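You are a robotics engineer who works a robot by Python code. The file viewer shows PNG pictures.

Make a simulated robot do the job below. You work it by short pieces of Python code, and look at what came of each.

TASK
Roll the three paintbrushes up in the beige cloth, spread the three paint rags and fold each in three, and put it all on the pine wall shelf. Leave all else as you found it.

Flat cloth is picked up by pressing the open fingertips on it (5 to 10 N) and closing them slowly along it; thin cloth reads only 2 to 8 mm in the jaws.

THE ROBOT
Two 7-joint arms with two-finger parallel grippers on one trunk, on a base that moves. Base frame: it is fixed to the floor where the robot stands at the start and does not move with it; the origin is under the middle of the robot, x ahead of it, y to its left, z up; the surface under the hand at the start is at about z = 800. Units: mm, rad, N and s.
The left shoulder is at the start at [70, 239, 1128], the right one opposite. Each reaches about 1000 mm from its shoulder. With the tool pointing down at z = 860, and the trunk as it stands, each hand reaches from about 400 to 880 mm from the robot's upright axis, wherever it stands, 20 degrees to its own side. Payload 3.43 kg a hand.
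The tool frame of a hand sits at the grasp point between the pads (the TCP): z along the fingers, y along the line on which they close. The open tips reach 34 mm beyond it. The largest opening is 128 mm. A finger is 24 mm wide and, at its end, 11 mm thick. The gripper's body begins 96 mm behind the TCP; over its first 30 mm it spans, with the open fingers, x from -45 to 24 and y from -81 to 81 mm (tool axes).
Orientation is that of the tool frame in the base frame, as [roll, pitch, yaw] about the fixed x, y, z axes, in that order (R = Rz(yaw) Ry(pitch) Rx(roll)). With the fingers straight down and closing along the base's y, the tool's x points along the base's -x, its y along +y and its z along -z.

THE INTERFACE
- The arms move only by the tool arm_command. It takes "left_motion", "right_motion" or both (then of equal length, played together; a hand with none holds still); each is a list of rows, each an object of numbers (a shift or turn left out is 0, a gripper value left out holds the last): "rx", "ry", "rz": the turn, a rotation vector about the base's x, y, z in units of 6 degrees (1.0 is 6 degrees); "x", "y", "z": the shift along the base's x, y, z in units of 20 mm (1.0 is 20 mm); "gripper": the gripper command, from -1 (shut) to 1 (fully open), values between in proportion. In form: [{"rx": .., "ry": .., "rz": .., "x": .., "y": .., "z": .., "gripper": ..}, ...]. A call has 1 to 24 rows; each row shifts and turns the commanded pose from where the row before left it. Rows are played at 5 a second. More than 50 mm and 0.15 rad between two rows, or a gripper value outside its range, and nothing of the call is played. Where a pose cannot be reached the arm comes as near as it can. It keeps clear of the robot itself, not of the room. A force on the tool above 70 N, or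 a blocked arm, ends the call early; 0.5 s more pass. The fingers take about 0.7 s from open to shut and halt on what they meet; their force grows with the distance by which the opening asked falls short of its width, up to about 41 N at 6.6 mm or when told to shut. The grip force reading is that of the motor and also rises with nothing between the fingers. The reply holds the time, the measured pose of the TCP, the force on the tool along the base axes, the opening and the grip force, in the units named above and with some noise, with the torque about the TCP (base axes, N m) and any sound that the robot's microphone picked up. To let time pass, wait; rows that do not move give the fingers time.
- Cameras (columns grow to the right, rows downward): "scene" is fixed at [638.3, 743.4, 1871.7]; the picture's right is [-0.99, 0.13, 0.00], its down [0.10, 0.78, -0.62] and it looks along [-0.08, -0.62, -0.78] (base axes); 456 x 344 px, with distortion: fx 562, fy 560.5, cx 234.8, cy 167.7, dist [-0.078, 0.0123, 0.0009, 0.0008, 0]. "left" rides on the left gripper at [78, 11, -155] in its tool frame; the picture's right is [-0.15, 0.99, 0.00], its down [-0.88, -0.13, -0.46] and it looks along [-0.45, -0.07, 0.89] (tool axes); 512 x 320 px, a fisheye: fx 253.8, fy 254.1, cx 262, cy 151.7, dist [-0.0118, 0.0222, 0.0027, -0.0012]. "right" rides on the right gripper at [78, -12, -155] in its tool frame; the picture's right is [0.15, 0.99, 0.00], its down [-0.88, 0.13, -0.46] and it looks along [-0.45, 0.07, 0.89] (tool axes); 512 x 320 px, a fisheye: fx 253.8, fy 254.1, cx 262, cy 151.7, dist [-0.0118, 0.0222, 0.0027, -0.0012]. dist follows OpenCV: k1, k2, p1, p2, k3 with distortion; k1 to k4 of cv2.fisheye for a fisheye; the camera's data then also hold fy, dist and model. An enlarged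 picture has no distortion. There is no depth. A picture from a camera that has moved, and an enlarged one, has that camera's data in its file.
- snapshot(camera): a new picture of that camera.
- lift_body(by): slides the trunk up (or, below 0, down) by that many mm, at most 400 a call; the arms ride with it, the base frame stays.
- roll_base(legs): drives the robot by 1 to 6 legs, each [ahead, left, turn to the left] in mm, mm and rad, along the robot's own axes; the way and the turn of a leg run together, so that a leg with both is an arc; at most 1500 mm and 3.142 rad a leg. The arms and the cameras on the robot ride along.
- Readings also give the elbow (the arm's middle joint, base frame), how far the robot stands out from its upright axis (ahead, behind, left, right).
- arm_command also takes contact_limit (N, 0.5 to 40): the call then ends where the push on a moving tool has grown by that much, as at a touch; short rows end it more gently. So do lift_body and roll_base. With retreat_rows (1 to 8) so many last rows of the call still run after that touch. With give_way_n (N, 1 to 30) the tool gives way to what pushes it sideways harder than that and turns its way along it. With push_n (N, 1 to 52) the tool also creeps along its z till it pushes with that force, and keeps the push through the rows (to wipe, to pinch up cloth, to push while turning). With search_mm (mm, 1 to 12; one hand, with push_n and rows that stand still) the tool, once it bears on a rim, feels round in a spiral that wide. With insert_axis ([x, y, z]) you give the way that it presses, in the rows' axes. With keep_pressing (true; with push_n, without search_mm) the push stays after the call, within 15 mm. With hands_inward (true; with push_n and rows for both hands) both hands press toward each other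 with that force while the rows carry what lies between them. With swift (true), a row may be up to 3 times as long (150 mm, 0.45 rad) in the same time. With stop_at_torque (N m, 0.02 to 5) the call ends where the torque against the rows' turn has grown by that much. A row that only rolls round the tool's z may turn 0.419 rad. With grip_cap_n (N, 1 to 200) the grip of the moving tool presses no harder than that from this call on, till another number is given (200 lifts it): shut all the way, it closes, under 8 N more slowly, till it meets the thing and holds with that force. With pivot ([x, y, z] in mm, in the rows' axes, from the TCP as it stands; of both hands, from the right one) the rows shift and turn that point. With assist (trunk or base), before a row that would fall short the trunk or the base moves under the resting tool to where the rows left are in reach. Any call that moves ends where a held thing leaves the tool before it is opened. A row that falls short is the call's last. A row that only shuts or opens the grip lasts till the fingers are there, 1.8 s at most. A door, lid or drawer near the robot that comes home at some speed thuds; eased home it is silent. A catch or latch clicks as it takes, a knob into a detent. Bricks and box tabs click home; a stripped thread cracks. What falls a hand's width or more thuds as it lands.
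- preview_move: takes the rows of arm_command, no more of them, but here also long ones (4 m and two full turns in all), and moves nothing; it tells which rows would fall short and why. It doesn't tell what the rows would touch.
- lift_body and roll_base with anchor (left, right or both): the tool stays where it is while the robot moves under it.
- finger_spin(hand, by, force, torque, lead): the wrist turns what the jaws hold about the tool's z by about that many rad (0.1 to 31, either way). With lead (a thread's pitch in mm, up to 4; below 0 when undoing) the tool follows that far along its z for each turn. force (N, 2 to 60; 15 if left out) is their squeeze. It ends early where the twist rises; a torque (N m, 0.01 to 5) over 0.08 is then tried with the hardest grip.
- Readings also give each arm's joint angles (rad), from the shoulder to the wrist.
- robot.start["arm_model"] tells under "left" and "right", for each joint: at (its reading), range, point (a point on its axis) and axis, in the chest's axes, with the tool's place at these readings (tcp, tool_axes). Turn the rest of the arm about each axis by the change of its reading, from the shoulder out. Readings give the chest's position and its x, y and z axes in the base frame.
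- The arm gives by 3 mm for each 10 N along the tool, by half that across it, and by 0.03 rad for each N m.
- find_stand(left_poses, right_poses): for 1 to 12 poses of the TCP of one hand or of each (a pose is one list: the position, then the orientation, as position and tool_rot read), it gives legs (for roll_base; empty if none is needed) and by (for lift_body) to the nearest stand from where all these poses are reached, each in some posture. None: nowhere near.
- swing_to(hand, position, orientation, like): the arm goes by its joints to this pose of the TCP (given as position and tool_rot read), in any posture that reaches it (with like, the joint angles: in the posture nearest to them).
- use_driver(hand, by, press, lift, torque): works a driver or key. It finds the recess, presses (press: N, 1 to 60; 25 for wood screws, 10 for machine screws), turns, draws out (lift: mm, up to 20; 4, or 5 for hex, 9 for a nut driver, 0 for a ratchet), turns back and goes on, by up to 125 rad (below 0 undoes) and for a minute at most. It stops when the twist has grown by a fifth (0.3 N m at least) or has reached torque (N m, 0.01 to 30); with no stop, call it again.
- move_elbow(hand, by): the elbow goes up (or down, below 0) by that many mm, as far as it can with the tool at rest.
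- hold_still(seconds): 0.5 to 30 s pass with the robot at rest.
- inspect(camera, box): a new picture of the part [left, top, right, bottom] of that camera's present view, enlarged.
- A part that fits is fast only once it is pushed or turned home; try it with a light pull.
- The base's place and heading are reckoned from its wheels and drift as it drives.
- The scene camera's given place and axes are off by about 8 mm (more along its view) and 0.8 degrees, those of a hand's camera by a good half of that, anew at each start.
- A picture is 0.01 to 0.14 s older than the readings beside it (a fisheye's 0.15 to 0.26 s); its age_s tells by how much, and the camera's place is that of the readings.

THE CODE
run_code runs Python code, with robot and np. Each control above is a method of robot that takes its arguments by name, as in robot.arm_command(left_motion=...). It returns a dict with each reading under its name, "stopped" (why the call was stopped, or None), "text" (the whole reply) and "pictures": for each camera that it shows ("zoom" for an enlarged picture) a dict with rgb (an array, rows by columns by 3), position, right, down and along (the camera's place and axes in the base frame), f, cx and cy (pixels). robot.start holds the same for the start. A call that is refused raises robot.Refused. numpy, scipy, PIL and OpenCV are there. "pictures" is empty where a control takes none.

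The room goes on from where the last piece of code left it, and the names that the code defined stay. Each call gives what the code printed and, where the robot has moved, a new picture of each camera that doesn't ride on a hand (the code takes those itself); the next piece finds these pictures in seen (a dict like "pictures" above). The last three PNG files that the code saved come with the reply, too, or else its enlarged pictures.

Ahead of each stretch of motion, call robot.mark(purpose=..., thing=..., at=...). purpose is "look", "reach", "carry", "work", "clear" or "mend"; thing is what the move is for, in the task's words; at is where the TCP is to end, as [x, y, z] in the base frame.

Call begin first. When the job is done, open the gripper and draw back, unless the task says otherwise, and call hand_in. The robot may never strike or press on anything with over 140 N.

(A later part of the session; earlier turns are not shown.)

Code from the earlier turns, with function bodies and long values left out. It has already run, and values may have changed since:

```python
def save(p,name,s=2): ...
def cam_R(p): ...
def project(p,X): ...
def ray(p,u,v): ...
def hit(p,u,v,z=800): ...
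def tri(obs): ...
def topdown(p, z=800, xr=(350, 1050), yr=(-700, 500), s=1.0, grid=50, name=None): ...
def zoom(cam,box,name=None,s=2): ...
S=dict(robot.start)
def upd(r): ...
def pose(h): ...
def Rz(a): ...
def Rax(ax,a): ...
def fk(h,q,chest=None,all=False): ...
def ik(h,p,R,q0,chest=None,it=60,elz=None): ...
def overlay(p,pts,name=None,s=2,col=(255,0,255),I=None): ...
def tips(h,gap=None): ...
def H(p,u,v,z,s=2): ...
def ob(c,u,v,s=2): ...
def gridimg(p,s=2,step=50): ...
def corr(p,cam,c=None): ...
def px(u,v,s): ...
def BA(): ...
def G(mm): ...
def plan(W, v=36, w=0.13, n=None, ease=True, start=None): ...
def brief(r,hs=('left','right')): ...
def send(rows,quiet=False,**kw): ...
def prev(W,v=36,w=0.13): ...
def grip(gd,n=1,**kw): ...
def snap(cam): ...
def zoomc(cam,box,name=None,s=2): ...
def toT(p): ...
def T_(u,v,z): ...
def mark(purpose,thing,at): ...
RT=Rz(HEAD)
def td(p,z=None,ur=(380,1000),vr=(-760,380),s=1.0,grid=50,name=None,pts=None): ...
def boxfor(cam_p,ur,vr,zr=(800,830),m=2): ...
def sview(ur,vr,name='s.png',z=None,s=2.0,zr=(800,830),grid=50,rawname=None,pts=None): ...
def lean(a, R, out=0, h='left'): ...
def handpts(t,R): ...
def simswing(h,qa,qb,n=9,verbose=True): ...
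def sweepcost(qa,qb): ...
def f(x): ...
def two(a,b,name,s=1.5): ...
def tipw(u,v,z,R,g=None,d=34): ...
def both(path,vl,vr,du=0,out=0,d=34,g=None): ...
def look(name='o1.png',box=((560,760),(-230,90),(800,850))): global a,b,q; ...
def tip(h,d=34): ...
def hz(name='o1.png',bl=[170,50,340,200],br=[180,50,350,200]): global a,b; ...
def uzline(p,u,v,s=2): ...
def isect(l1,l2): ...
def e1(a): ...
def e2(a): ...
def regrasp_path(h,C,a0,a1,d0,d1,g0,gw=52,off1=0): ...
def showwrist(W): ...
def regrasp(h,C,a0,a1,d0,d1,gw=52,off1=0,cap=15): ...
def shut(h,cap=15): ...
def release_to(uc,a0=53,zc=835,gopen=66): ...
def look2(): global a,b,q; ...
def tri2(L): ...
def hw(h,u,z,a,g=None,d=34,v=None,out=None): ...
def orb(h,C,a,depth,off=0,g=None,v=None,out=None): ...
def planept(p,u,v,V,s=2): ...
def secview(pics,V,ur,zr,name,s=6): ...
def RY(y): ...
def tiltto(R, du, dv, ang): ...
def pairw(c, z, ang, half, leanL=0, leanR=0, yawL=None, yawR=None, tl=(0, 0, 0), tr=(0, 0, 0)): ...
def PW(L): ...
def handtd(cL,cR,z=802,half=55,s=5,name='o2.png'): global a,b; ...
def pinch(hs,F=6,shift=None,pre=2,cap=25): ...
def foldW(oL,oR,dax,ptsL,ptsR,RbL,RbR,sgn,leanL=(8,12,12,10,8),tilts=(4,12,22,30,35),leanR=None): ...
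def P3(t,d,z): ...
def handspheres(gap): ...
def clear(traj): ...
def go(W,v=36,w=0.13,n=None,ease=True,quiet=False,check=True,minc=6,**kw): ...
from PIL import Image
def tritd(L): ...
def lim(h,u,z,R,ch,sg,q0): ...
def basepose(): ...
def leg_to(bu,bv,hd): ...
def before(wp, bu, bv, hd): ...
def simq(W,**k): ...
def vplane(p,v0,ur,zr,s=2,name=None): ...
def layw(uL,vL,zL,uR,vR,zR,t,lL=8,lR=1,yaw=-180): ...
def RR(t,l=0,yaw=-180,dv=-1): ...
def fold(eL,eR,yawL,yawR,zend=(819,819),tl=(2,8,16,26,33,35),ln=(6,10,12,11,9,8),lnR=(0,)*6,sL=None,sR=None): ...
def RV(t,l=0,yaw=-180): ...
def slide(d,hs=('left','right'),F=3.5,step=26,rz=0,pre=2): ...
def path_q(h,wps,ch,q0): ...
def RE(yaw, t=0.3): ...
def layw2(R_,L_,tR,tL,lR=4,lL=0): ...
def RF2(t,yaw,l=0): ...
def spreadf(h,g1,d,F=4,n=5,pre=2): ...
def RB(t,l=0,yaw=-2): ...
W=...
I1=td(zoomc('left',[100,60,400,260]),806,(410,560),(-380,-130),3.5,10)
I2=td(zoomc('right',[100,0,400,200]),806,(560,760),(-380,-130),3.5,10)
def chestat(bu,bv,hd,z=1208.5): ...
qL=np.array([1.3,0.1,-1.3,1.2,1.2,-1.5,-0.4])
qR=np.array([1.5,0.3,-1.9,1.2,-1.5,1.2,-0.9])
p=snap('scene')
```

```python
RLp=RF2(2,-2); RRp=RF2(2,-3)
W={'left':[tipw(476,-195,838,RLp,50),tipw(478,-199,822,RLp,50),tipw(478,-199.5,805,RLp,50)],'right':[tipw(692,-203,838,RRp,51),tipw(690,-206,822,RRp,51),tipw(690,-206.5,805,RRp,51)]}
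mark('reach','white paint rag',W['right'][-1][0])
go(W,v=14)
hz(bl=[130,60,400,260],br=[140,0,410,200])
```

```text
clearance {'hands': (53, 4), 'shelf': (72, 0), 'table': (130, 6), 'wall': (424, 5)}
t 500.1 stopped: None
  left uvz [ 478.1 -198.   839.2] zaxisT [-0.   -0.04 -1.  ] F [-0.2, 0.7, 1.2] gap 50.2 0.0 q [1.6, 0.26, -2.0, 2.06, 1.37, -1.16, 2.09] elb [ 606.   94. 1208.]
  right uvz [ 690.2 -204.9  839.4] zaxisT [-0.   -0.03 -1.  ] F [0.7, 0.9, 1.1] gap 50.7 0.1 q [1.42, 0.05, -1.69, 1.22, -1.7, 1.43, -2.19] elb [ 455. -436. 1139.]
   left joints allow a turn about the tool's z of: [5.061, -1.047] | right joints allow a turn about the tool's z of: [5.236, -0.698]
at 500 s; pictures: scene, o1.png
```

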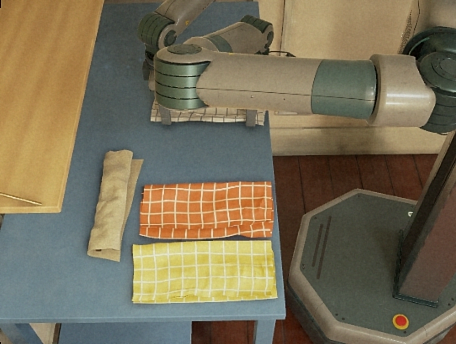

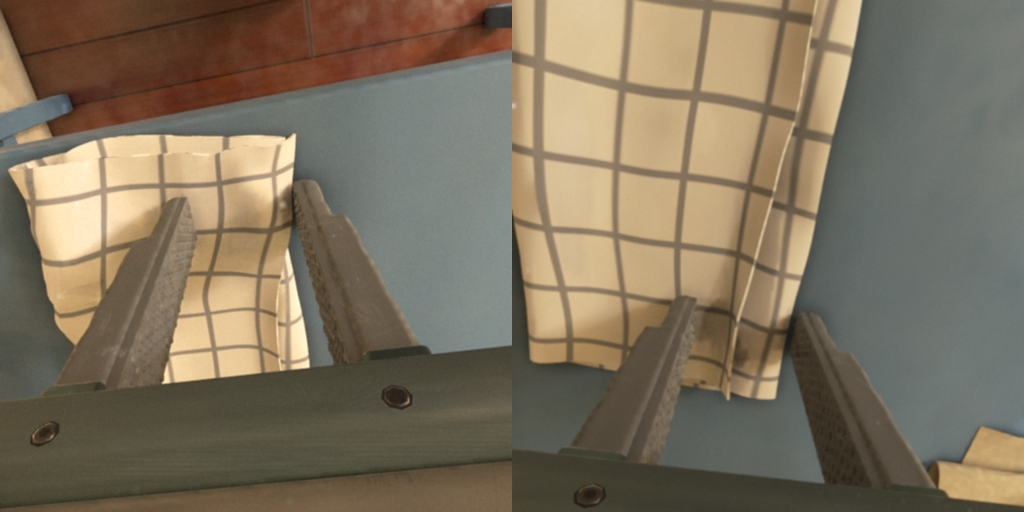

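```python
r=pinch(['left','right'],F=7,pre=3)
print(tip('left'),tip('right'))
hz(bl=[130,60,400,260],br=[140,0,410,200])
```

```text
t 504.7 stopped: None
  left uvz [ 478.7 -199.7  836.8] zaxisT [-0.   -0.04 -1.  ] F [0.6, -0.7, 7.1] gap 4.9 26.0 q [1.6, 0.26, -2.0, 2.05, 1.37, -1.16, 2.08] elb [ 606.   93. 1205.]
  right uvz [ 690.7 -204.7  835.8] zaxisT [-0.01 -0.03 -1.  ] F [-0.8, 0.9, 7.4] gap 12.2 23.6 q [1.41, 0.05, -1.69, 1.2, -1.7, 1.43, -2.2] elb [ 455. -433. 1136.]
   left joints allow a turn about the tool's z of: [5.061, -1.047] | right joints allow a turn about the tool's z of: [5.236, -0.698]
[ 478.62 -200.94  802.82] [ 690.44 -205.88  801.82]
at 505 s; pictures: scene, o1.png
```

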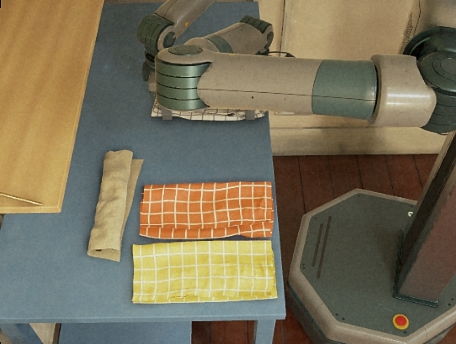

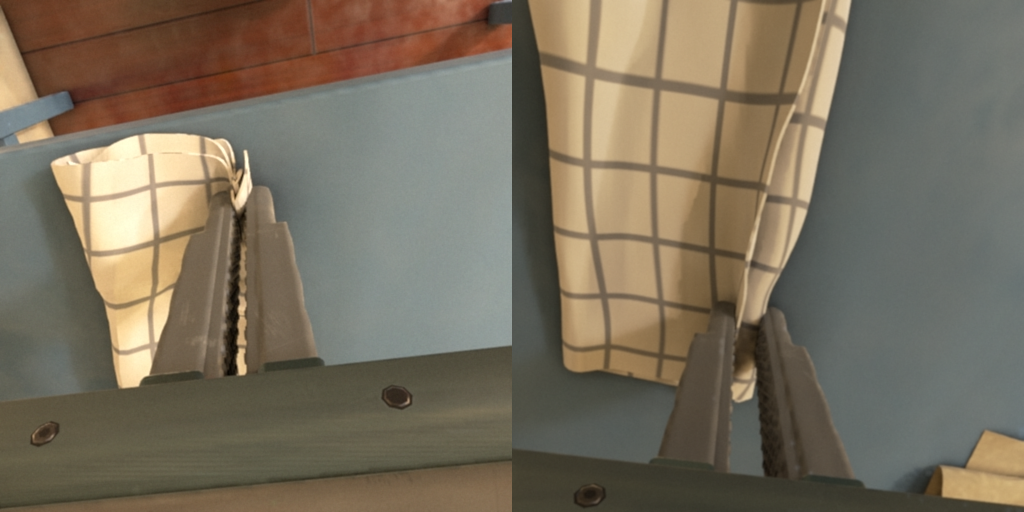

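```python
L=[pairw((585,-212),850,88.5,106,yawL=-2,yawR=-3),pairw((585,-235),920,86,106),pairw((585,-240),965,80,106)]
mark('carry','white paint rag',T_(1035,-223,1126))
go(PW(L),v=18)
hz(bl=[130,60,400,260],br=[140,0,410,200])
q=zoomc('scene',[130,40,290,160],'a.png')
```

```text
clearance {'hands': (53, 2), 'shelf': (76, 0), 'table': (127, 0), 'wall': (365, 12)}
t 508.1 stopped: None
  left uvz [ 479.9 -220.8  996.9] zaxisT [ 0.  0. -1.] F [0.0, 0.1, 0.4] gap 4.9 25.9 q [1.83, 0.24, -1.78, 2.05, 1.73, -1.33, 1.87] elb [ 593.   88. 1311.]
  right uvz [ 689.2 -259.2  997. ] zaxisT [ 0.    0.01 -1.  ] F [0.4, 1.1, 0.9] gap 12.0 22.8 q [1.62, 0.19, -1.56, 1.34, -1.53, 1.59, -2.1] elb [ 440. -494. 1227.]
   left joints allow a turn about the tool's z of: [4.887, -1.92] | right joints allow a turn about the tool's z of: [5.061, -0.873]
at 508 s; pictures: scene, o1.png, a.png
```

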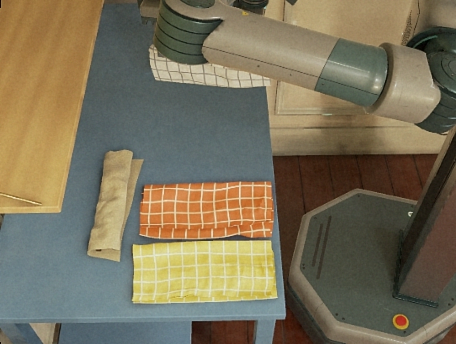

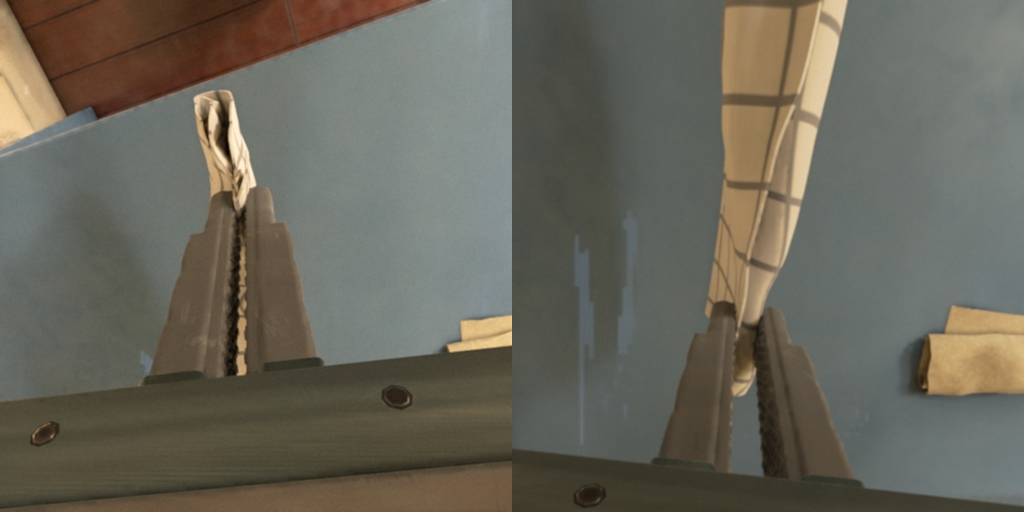

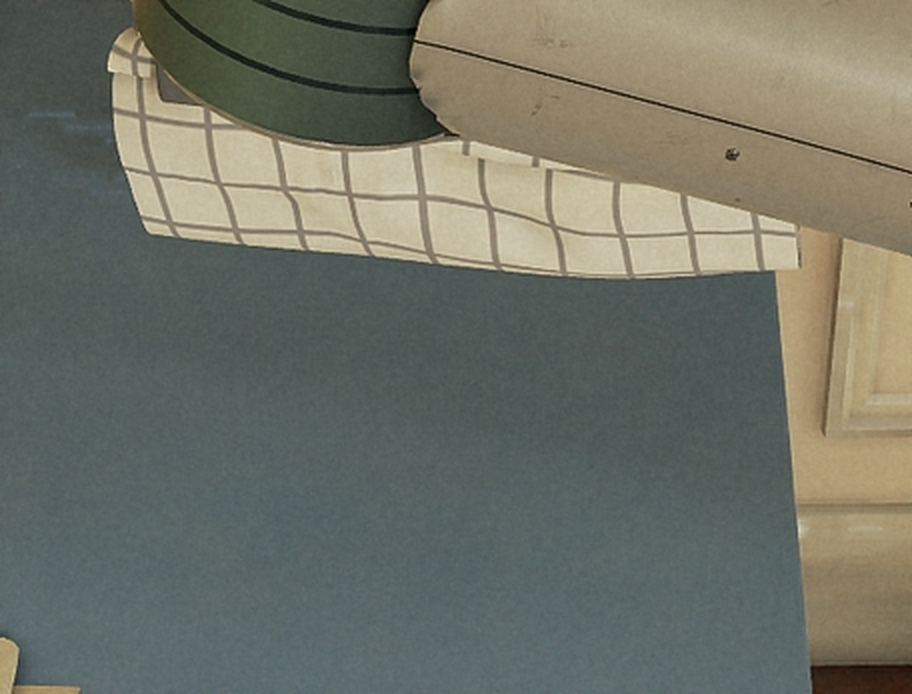

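```python
B=(105,-80,-8)
aL,aR=pairw((815,-223),1140,0,106,leanL=8,leanR=8)
bL=before(aL,*B); bR=before(aR,*B); print(toT(bL[0]),toT(bR[0]),leg_to(*B))
L=[pairw((605,-252),1020,55,106),pairw((670,-282),1090,20,106,leanL=4,leanR=4),(bL,bR)]
W=PW(L); simq(W)
go(W,v=30,w=0.11)
r=upd(robot.lift_body(by=100)); print(r['stopped'])
r=upd(robot.roll_base(legs=[leg_to(*B)])); brief(r); print(S['robot x, y, heading'],S['chest position'],S['stands out'])
print(tip('left'),tip('right'))
a=snap('left'); b=snap('right'); two(a,b,'b.png',2)
```

```text
[ 739.84 -212.06 1173.67] [ 709.46 -421.87 1173.67] [57.78838837763417, 6.649922571717481, 0.14379992308681944]
{'hands': (47, 7), 'shelf': (82, 2), 'table': (290, 0), 'wall': (235, 14)} 14 {'left': {'err': np.float64(0.0), 'elv': (np.float64(88.0), np.float64(154.0)), 'elzmin': np.float64(1308.0), 'q': [1.9, 0.27, -1.59, 1.26, 1.73, -1.67, -0.44]}, 'right': {'err': np.float64(0.0), 'elv': (np.float64(-564.0), np.float64(-492.0)), 'elzmin': np.float64(1225.0), 'q': [1.86, 0.4, -1.53, 1.21, -1.47, 1.7, -0.88]}}
clearance {'hands': (47, 8), 'shelf': (82, 2), 'table': (290, 0), 'wall': (235, 16)}
t 511.9 stopped: None
  left uvz [ 740.4 -211.8 1173.7] zaxisT [ 0.14 -0.02 -0.99] F [-1.3, -0.1, 0.7] gap 4.7 25.0 q [1.91, 0.28, -1.6, 1.28, 1.74, -1.67, -0.43] elb [ 584.  105. 1348.]
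  right uvz [ 709.3 -421.1 1173.8] zaxisT [ 0.13 -0.02 -0.99] F [1.0, 1.9, 1.1] gap 4.4 23.7 q [1.86, 0.4, -1.51, 1.23, -1.47, 1.71, -0.86] elb [ 382. -566. 1324.]
   left joints allow a turn about the tool's z of: [2.443, -3.491] | right joints allow a turn about the tool's z of: [3.84, -2.094]
None
t 515.8 stopped: None
  left uvz [ 809.6 -118.9 1274.2] zaxisT [ 0.14  0.   -0.99] F [-0.9, -0.2, 0.6] gap 4.7 25.1 q [1.92, 0.28, -1.6, 1.28, 1.74, -1.67, -0.43] elb [ 611.  174. 1449.]
  right uvz [ 808.5 -331.1 1274.1] zaxisT [ 0.13 -0.   -0.99] F [0.4, 1.6, 0.9] gap 4.4 24.4 q [1.86, 0.4, -1.53, 1.23, -1.46, 1.7, -0.86] elb [ 506. -519. 1426.]
[93.0, -91.0, -0.253] [98.2, -95.7, 1307.0] [790.0, 300.0, 400.0, 450.0]
[ 814.31 -118.86 1240.53] [ 813.07 -331.16 1240.41]
at 516 s; pictures: scene, b.png
```

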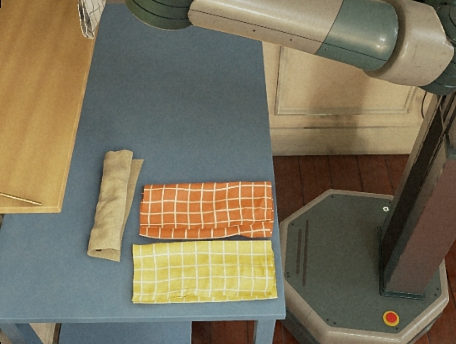

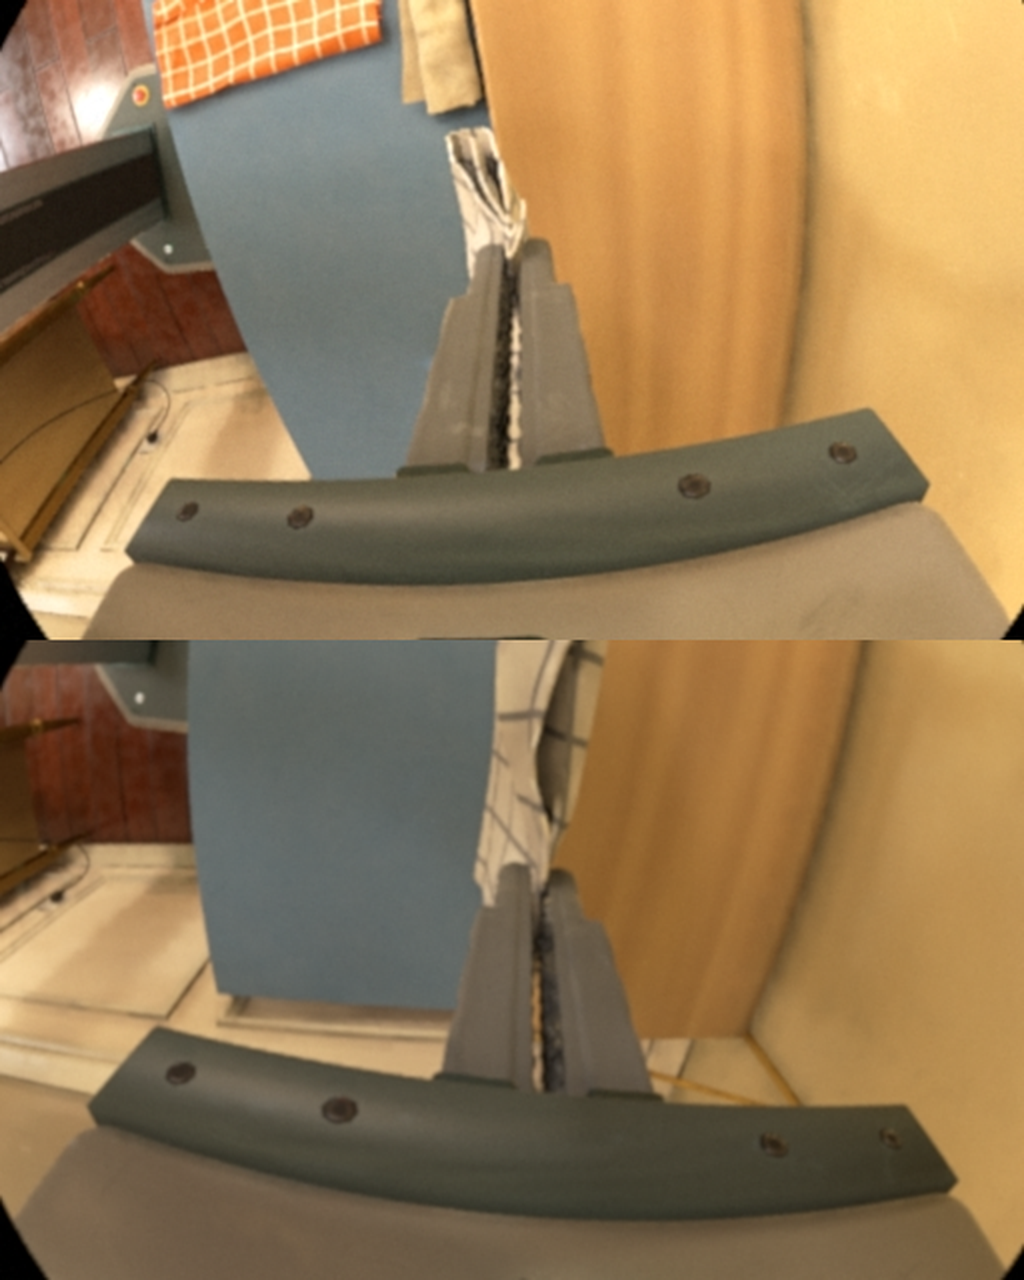

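```python
I1=td(a,1085,(780,1180),(-420,120),1.6,20); I2=td(b,1085,(780,1180),(-760,-220),1.6,20)
Image.fromarray(np.vstack([np.array(I1),np.array(I2)])).save('o2.png')
az=zoomc('left',[190,40,310,160],'o1.png',1)
q=zoomc('scene',[50,0,130,60],'a.png',2)
```

```text
at 517 s; pictures: o2.png, o1.png, a.png
```

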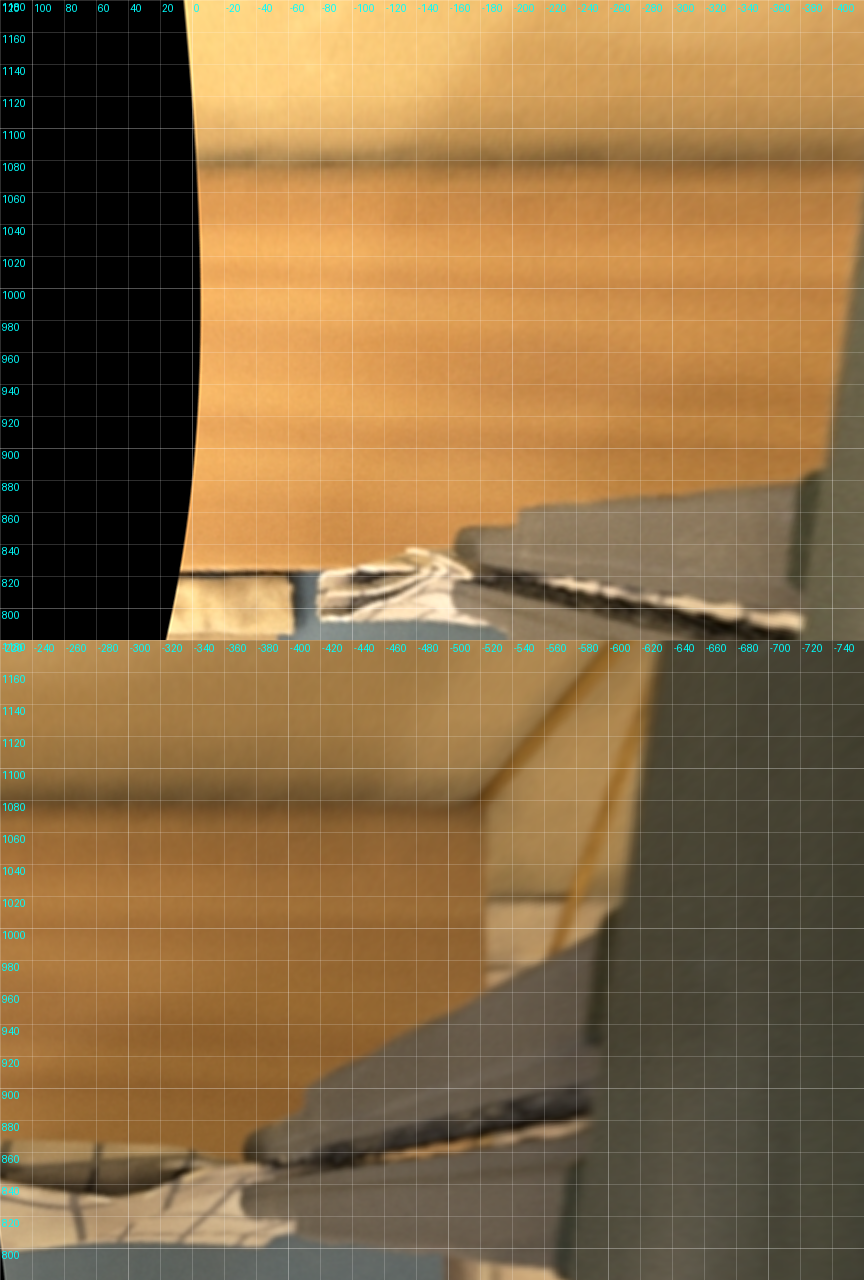

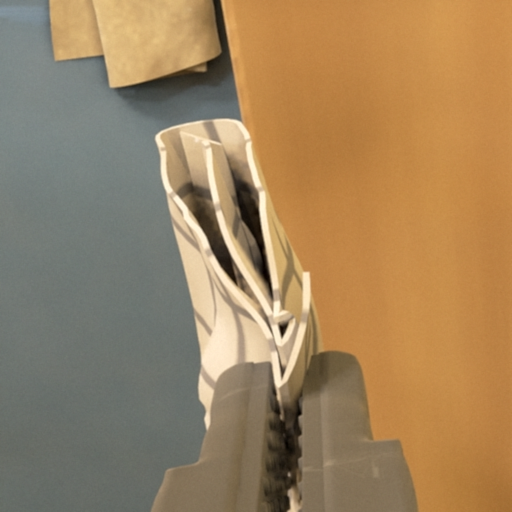

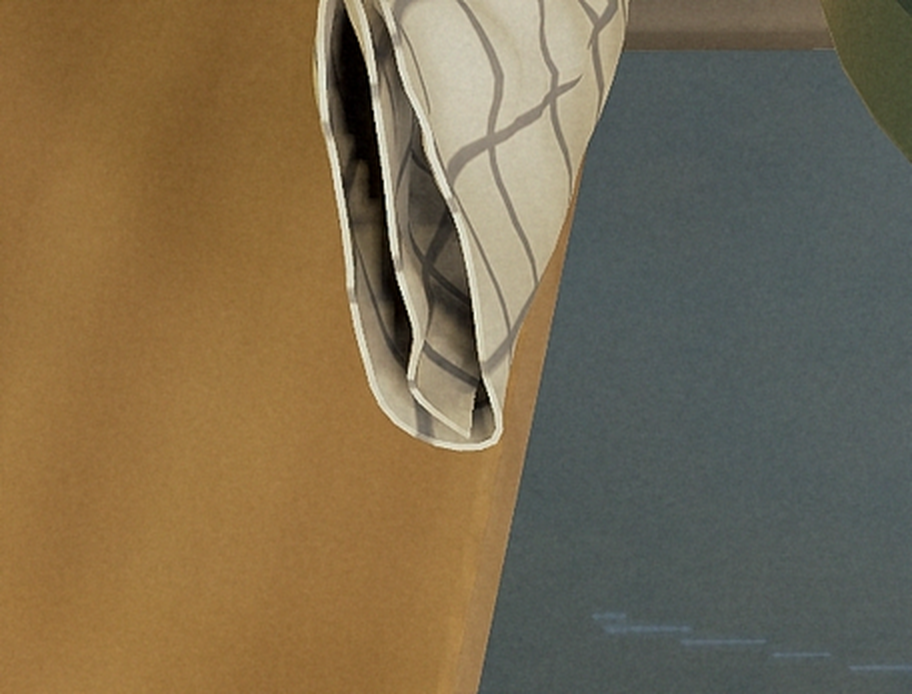

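```python
SH_U=824
def sw(u,vc,z,l,half=106): return pairw((u,vc),z,0,half,leanL=l,leanR=l)
L=[sw(880,-212,1228,12),sw(922,-206,1195,15),sw(945,-206,1162,17),sw(990,-206,1120,20),sw(1020,-206,1102,22),sw(1028,-206,1097,22)]
W=PW(L); simq(W)
mark('carry','white paint rag',W['left'][-1][0])
go(W,v=18,w=0.1,contact_limit=None) if False else go(W,v=18,w=0.1)
print(tip('left'),tip('right'))
hz(bl=[130,30,400,230],br=[140,0,410,200])
q=zoomc('scene',[0,0,130,100],'a.png',2)
```

```text
{'hands': (52, 1), 'shelf': (104, 9), 'table': (389, 9), 'wall': (322, 0)} 9 {'left': {'err': np.float64(0.0), 'elv': (np.float64(53.0), np.float64(170.0)), 'elzmin': np.float64(1336.0), 'q': [1.65, 0.0, -1.69, 0.43, 1.49, -1.27, -0.97]}, 'right': {'err': np.float64(25.9), 'elv': (np.float64(-517.0), np.float64(-312.0)), 'elzmin': np.float64(1328.0), 'q': [1.62, 0.03, -1.62, 0.43, -1.6, 1.22, -1.29]}}
clearance {'hands': (52, 1), 'shelf': (104, 17), 'table': (389, 17), 'wall': (322, 0)}
Traceback (most recent call last):
  File "code165", line 7, in <module>
    go(W,v=18,w=0.1,contact_limit=None) if False else go(W,v=18,w=0.1)
                                                      ~~^^^^^^^^^^^^^^
  File "code81", line 37, in go
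    return _go(W,v,w,n,ease,quiet,check,**kw)
  File "code61", line 16, in go
    if 'every row is in reach' not in t: raise RuntimeError('not moved: '+t)
                                         ^^^^^^^^^^^^^^^^^^^^^^^^^^^^^^^^^^^
RuntimeError: not moved: right hand would fall short: row 15, 16, 17 (row 15: the arm is stretched; short by 9.0 mm and 0.0 rad; no clear posture reaches the last pose from here; it does with the base 100.0 mm ahead and 0.0 to the left; it does with the tool turned by [-0.052, -0.524, 0.0] rad about the base axes; with assist the robot looks for a place from which the rows are in reach)
at 517 s; pictures: scene
```

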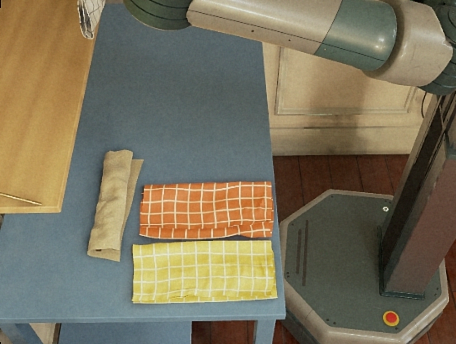

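```python
L=[sw(880,-212,1228,13),sw(922,-206,1195,18),sw(945,-206,1162,21),sw(990,-206,1122,27),sw(1020,-206,1104,31),sw(1028,-206,1099,32)]
W=PW(L); simq(W)
mark('carry','white paint rag',W['left'][-1][0])
go(W,v=18,w=0.1)
print(tip('left'),tip('right'))
hz(bl=[130,30,400,230],br=[140,0,410,200])
q=zoomc('scene',[0,0,130,100],'a.png',2)
```

```text
{'hands': (52, 1), 'shelf': (84, 9), 'table': (369, 9), 'wall': (322, 0)} 9 {'left': {'err': np.float64(0.0), 'elv': (np.float64(127.0), np.float64(170.0)), 'elzmin': np.float64(1344.0), 'q': [1.67, 0.17, -1.75, 0.88, 1.31, -1.15, -0.63]}, 'right': {'err': np.float64(0.0), 'elv': (np.float64(-517.0), np.float64(-409.0)), 'elzmin': np.float64(1321.0), 'q': [1.6, 0.12, -1.59, 0.65, -1.77, 1.08, -1.13]}}
clearance {'hands': (52, 1), 'shelf': (84, 16), 'table': (369, 16), 'wall': (322, 0)}
t 520.3 stopped: None
  left uvz [1010.3  -99.3 1130.6] zaxisT [ 0.53 -0.   -0.85] F [-4.3, 0.0, 6.7] gap 4.7 25.4 q [1.68, 0.19, -1.75, 0.91, 1.31, -1.16, -0.61] elb [ 634.  134. 1348.]
  right uvz [1010.2 -311.4 1128.8] zaxisT [ 0.53  0.   -0.85] F [-0.8, 3.4, 2.8] gap 4.4 24.5 q [1.61, 0.14, -1.59, 0.69, -1.78, 1.09, -1.1] elb [ 559. -416. 1324.]
   left joints allow a turn about the tool's z of: [2.269, -3.665] | right joints allow a turn about the tool's z of: [4.189, -1.745]
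[1028.16  -99.51 1101.7 ] [1028.08 -311.25 1099.9 ]
at 520 s; pictures: scene, o1.png, a.png
```

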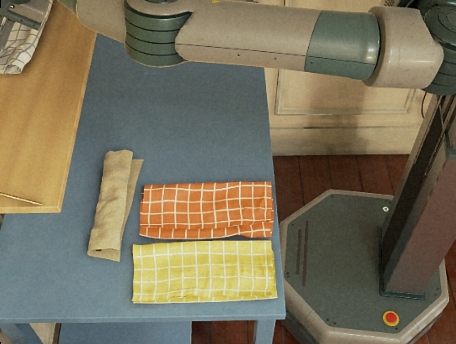

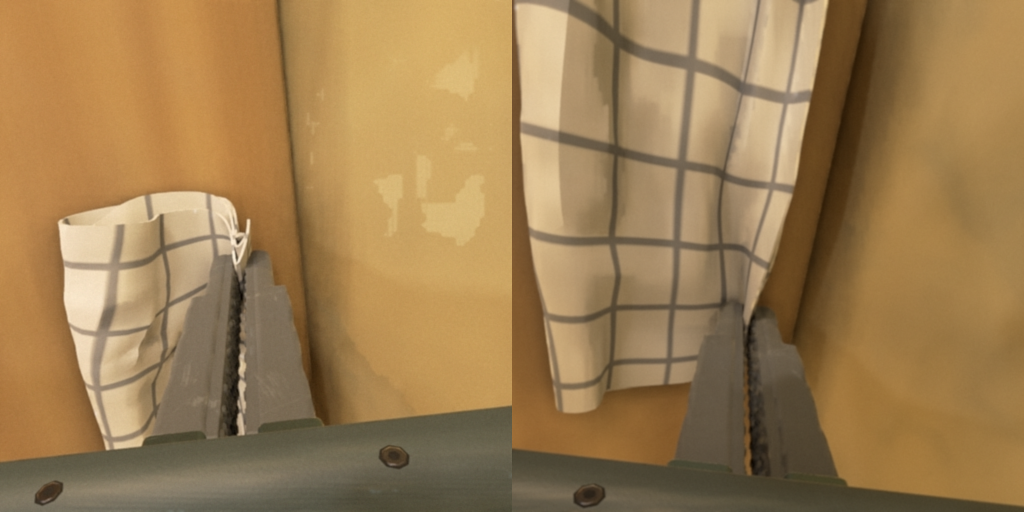

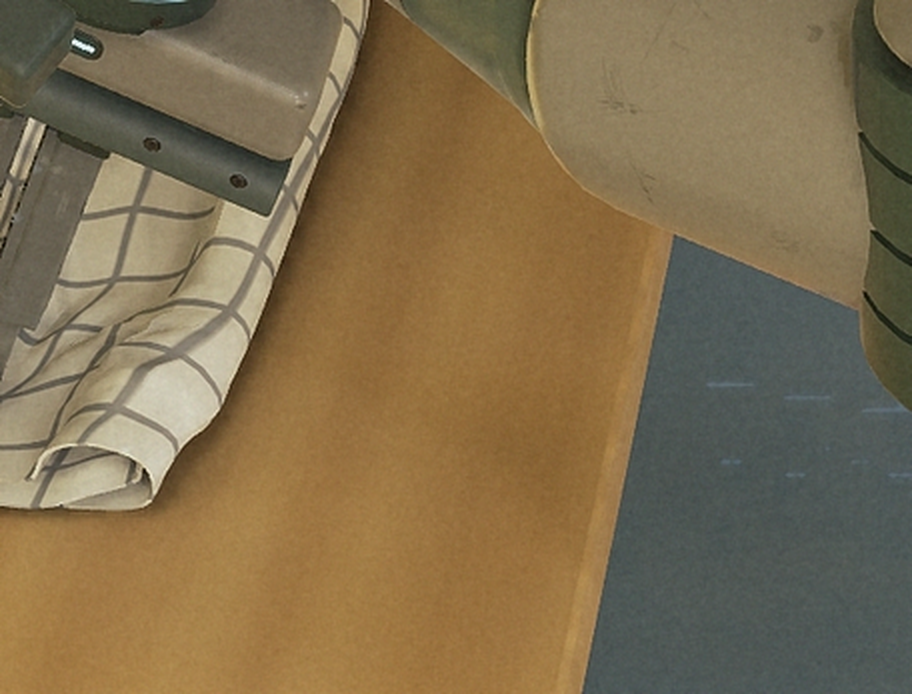

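```python
W={}
for h in ('left','right'):
    t=tip(h); R=lean(32,RY(-90))
    W[h]=[tipw(t[0]+10,t[1],t[2]+8,R,28),tipw(t[0]+6,t[1],t[2]+45,R,28)]
mark('clear','white paint rag',W['left'][-1][0])
go(W,v=10,grip_cap_n=200)
print(tip('left'),tip('right'))
hz(bl=[130,30,400,230],br=[140,0,410,200])
q=zoomc('scene',[0,0,100,80],'a.png',2)
I1=td(zoomc('left',[130,30,400,230]),1092,(900,1100),(-200,-20),3.5,10); I2=td(zoomc('right',[140,0,410,200]),1092,(900,1100),(-380,-200),3.5,10)
Image.fromarray(np.hstack([np.array(I1),np.array(I2)])).save('o2.png')
```

```text
clearance {'hands': (52, 2), 'shelf': (85, 0), 'table': (371, 0), 'wall': (340, 0)}
t 523.2 stopped: None
  left uvz [1016.4  -99.2 1172.4] zaxisT [ 0.53  0.   -0.85] F [-2.2, -0.3, -0.1] gap 28.1 0.1 q [1.72, 0.18, -1.72, 0.87, 1.32, -1.21, -0.66] elb [ 632.  128. 1368.]
  right uvz [1016.3 -311.7 1172.1] zaxisT [ 0.53 -0.   -0.85] F [-0.4, 1.9, 1.2] gap 27.8 0.1 q [1.66, 0.12, -1.57, 0.64, -1.75, 1.13, -1.14] elb [ 559. -407. 1347.]
   left joints allow a turn about the tool's z of: [2.269, -3.665] | right joints allow a turn about the tool's z of: [4.189, -1.745]
[1034.48  -99.11 1143.62] [1034.51 -311.74 1143.36]
at 523 s; pictures: scene, o1.png, a.png, o2.png
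```

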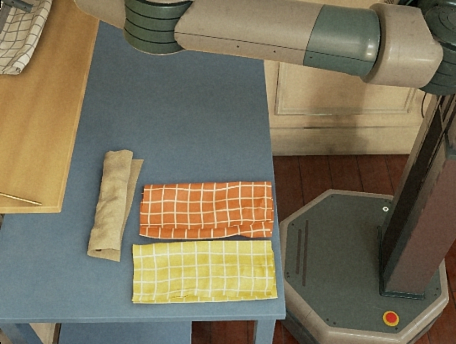

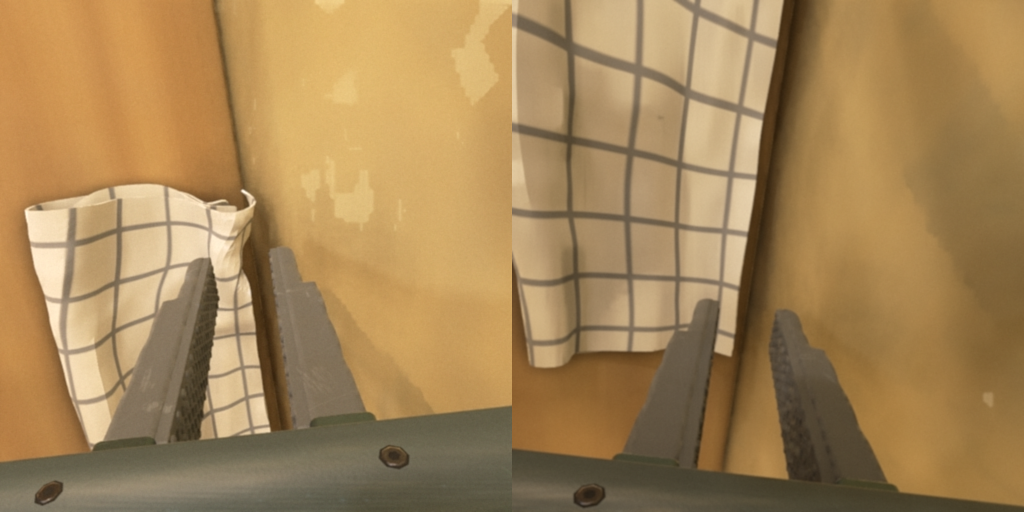

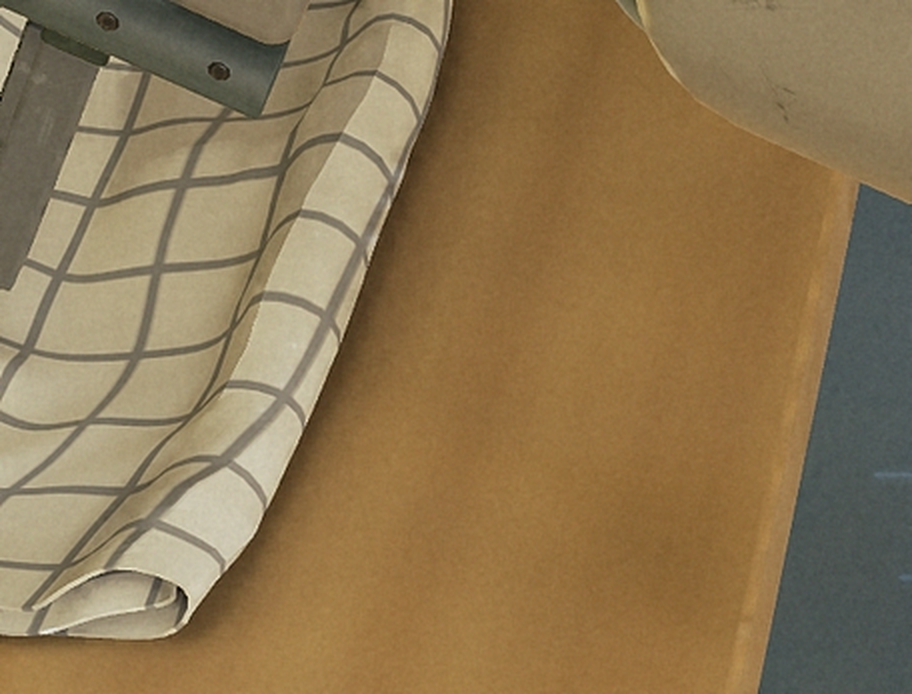

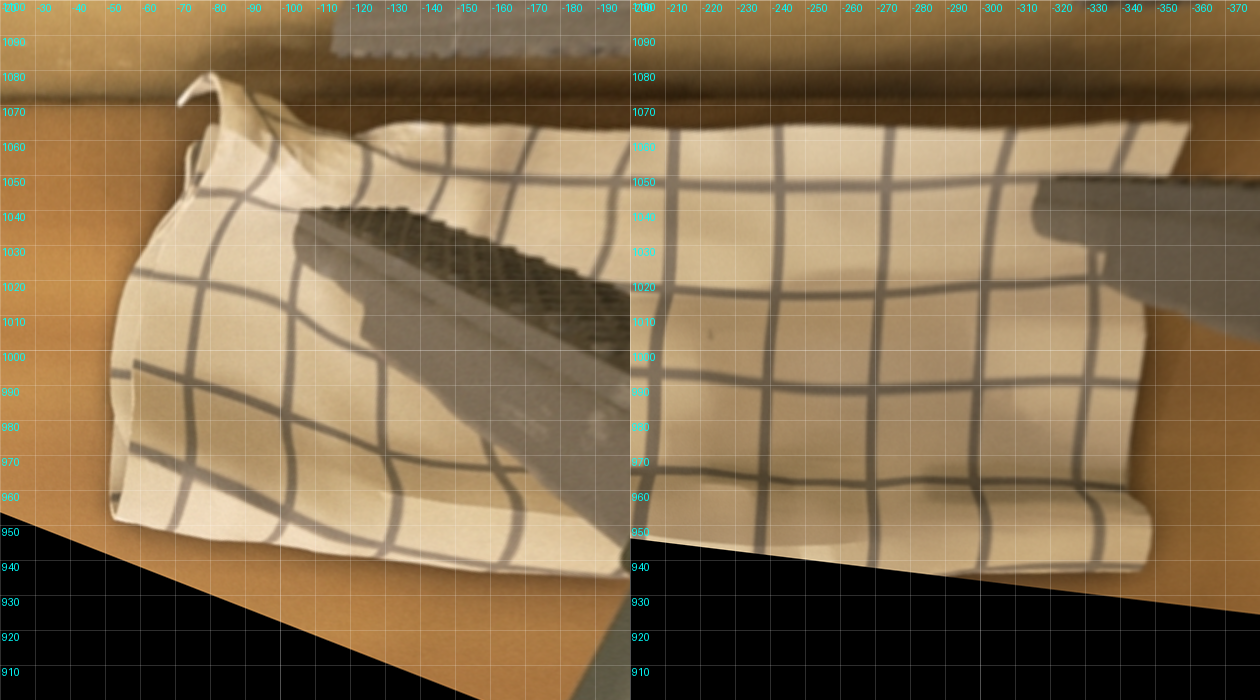

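```python
R36=lean(36,RY(-90))
W={'left':[tipw(1022,-88,1132,R36,0),tipw(1030,-86,1112,R36,0),tipw(1047,-86,1101.5,R36,0)],
   'right':[tipw(1024,-302,1132,R36,0),tipw(1031,-300,1112,R36,0),tipw(1047,-300,1101,R36,0)]}
mark('work','white paint rag',W['left'][-1][0])
go(W,v=11,grip_cap_n=15)
hz('o2.png',bl=[130,30,400,230],br=[140,0,410,200])
W={'left':[tipw(1040,-86,1125,R36,3),tipw(990,-90,1190,lean(30,RY(-90)),20)],'right':[tipw(1040,-300,1125,R36,3),tipw(990,-300,1190,lean(30,RY(-90)),20)]}
mark('clear','white paint rag',W['left'][-1][0])
go(W,v=24,grip_cap_n=200)
hz(bl=[170,30,440,230],br=[180,0,450,200])
q=zoomc('scene',[0,0,100,80],'a.png',2)
```

```text
clearance {'hands': (53, 1), 'shelf': (76, 8), 'table': (362, 8), 'wall': (341, 0)}
t 526.2 stopped: None
  left uvz [1026.9  -85.7 1129. ] zaxisT [ 0.59  0.   -0.81] F [-3.0, 0.1, 1.1] gap 0.0 0.0 q [1.68, 0.22, -1.77, 0.95, 1.23, -1.1, -0.57] elb [ 635.  146. 1346.]
  right uvz [1027.9 -299.7 1128.5] zaxisT [ 0.59 -0.01 -0.81] F [-0.5, 2.3, 0.5] gap 0.0 31.8 q [1.6, 0.11, -1.6, 0.67, -1.82, 1.01, -1.06] elb [ 561. -406. 1320.]
   left joints allow a turn about the tool's z of: [2.443, -4.538] | right joints allow a turn about the tool's z of: [4.189, -1.92]
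clearance {'hands': (51, 6), 'shelf': (76, 0), 'table': (362, 0), 'wall': (352, 2)}
t 528.8 stopped: None
  left uvz [ 973.4  -89.9 1219.5] zaxisT [ 0.5  -0.   -0.87] F [-2.2, 0.1, 0.2] gap 20.8 0.0 q [1.81, 0.26, -1.7, 1.07, 1.38, -1.31, -0.58] elb [ 624.  165. 1404.]
  right uvz [ 972.5 -299.5 1219.2] zaxisT [ 0.5   0.   -0.87] F [-0.8, 2.2, 0.9] gap 21.1 0.0 q [1.74, 0.21, -1.57, 0.9, -1.74, 1.25, -0.99] elb [ 546. -447. 1380.]
   left joints allow a turn about the tool's z of: [2.269, -3.665] | right joints allow a turn about the tool's z of: [4.014, -1.92]
at 529 s; pictures: scene, o2.png, o1.png, a.png
```

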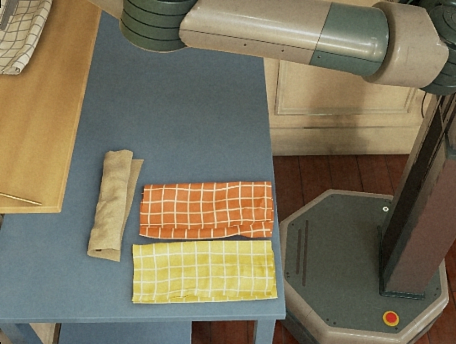

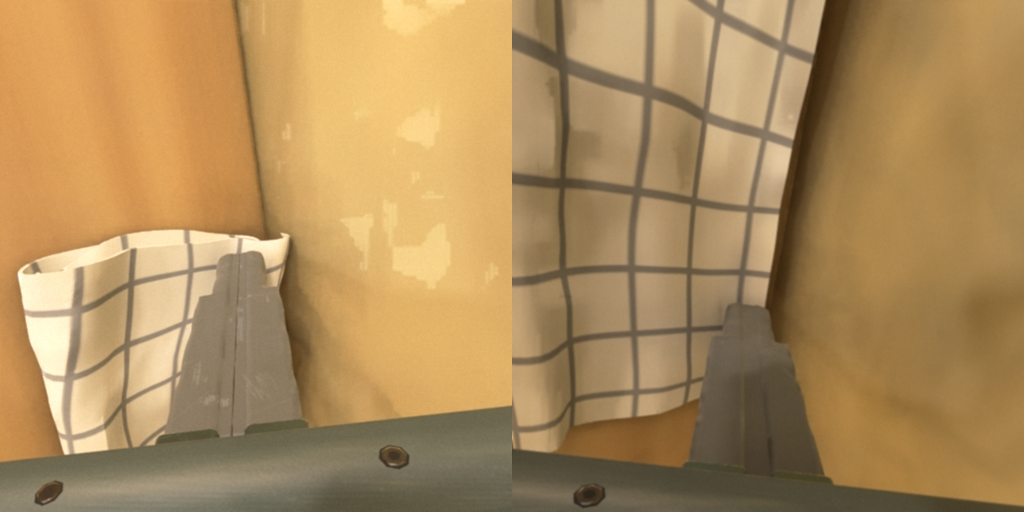

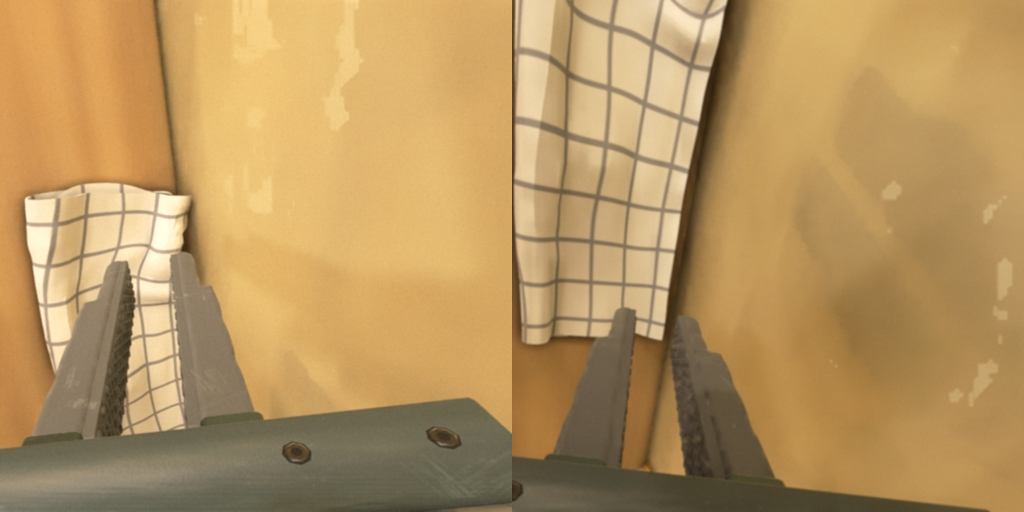

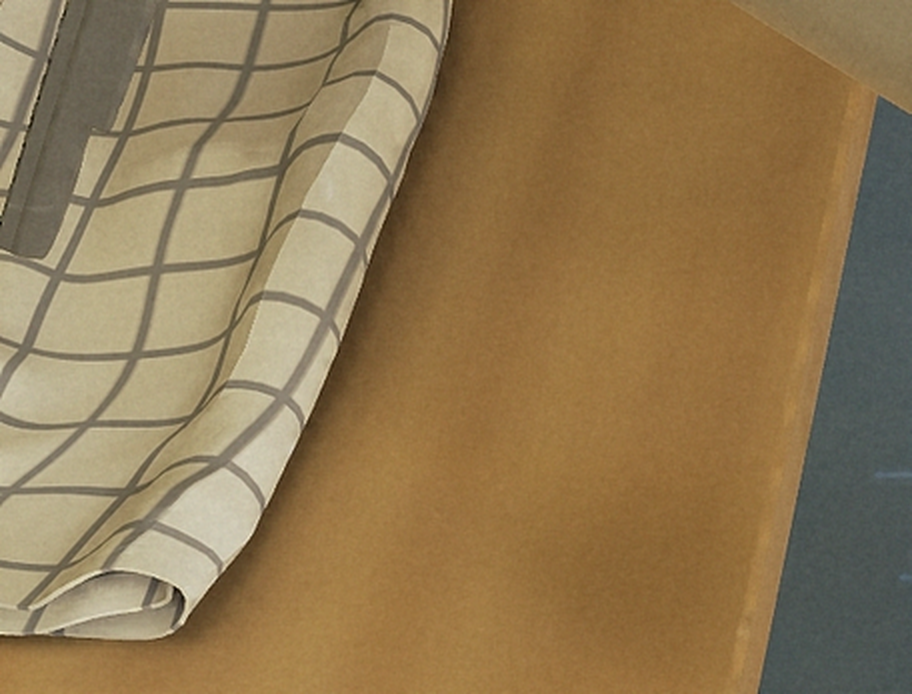

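```python
az=zoomc('left',[170,105,290,225],'o1.png',2)
bz=zoomc('right',[170,0,350,180],'o2.png',2)
q=zoomc('scene',[0,30,60,80],'a.png',2)
```

```text
at 529 s; pictures: o1.png, o2.png, a.png
```

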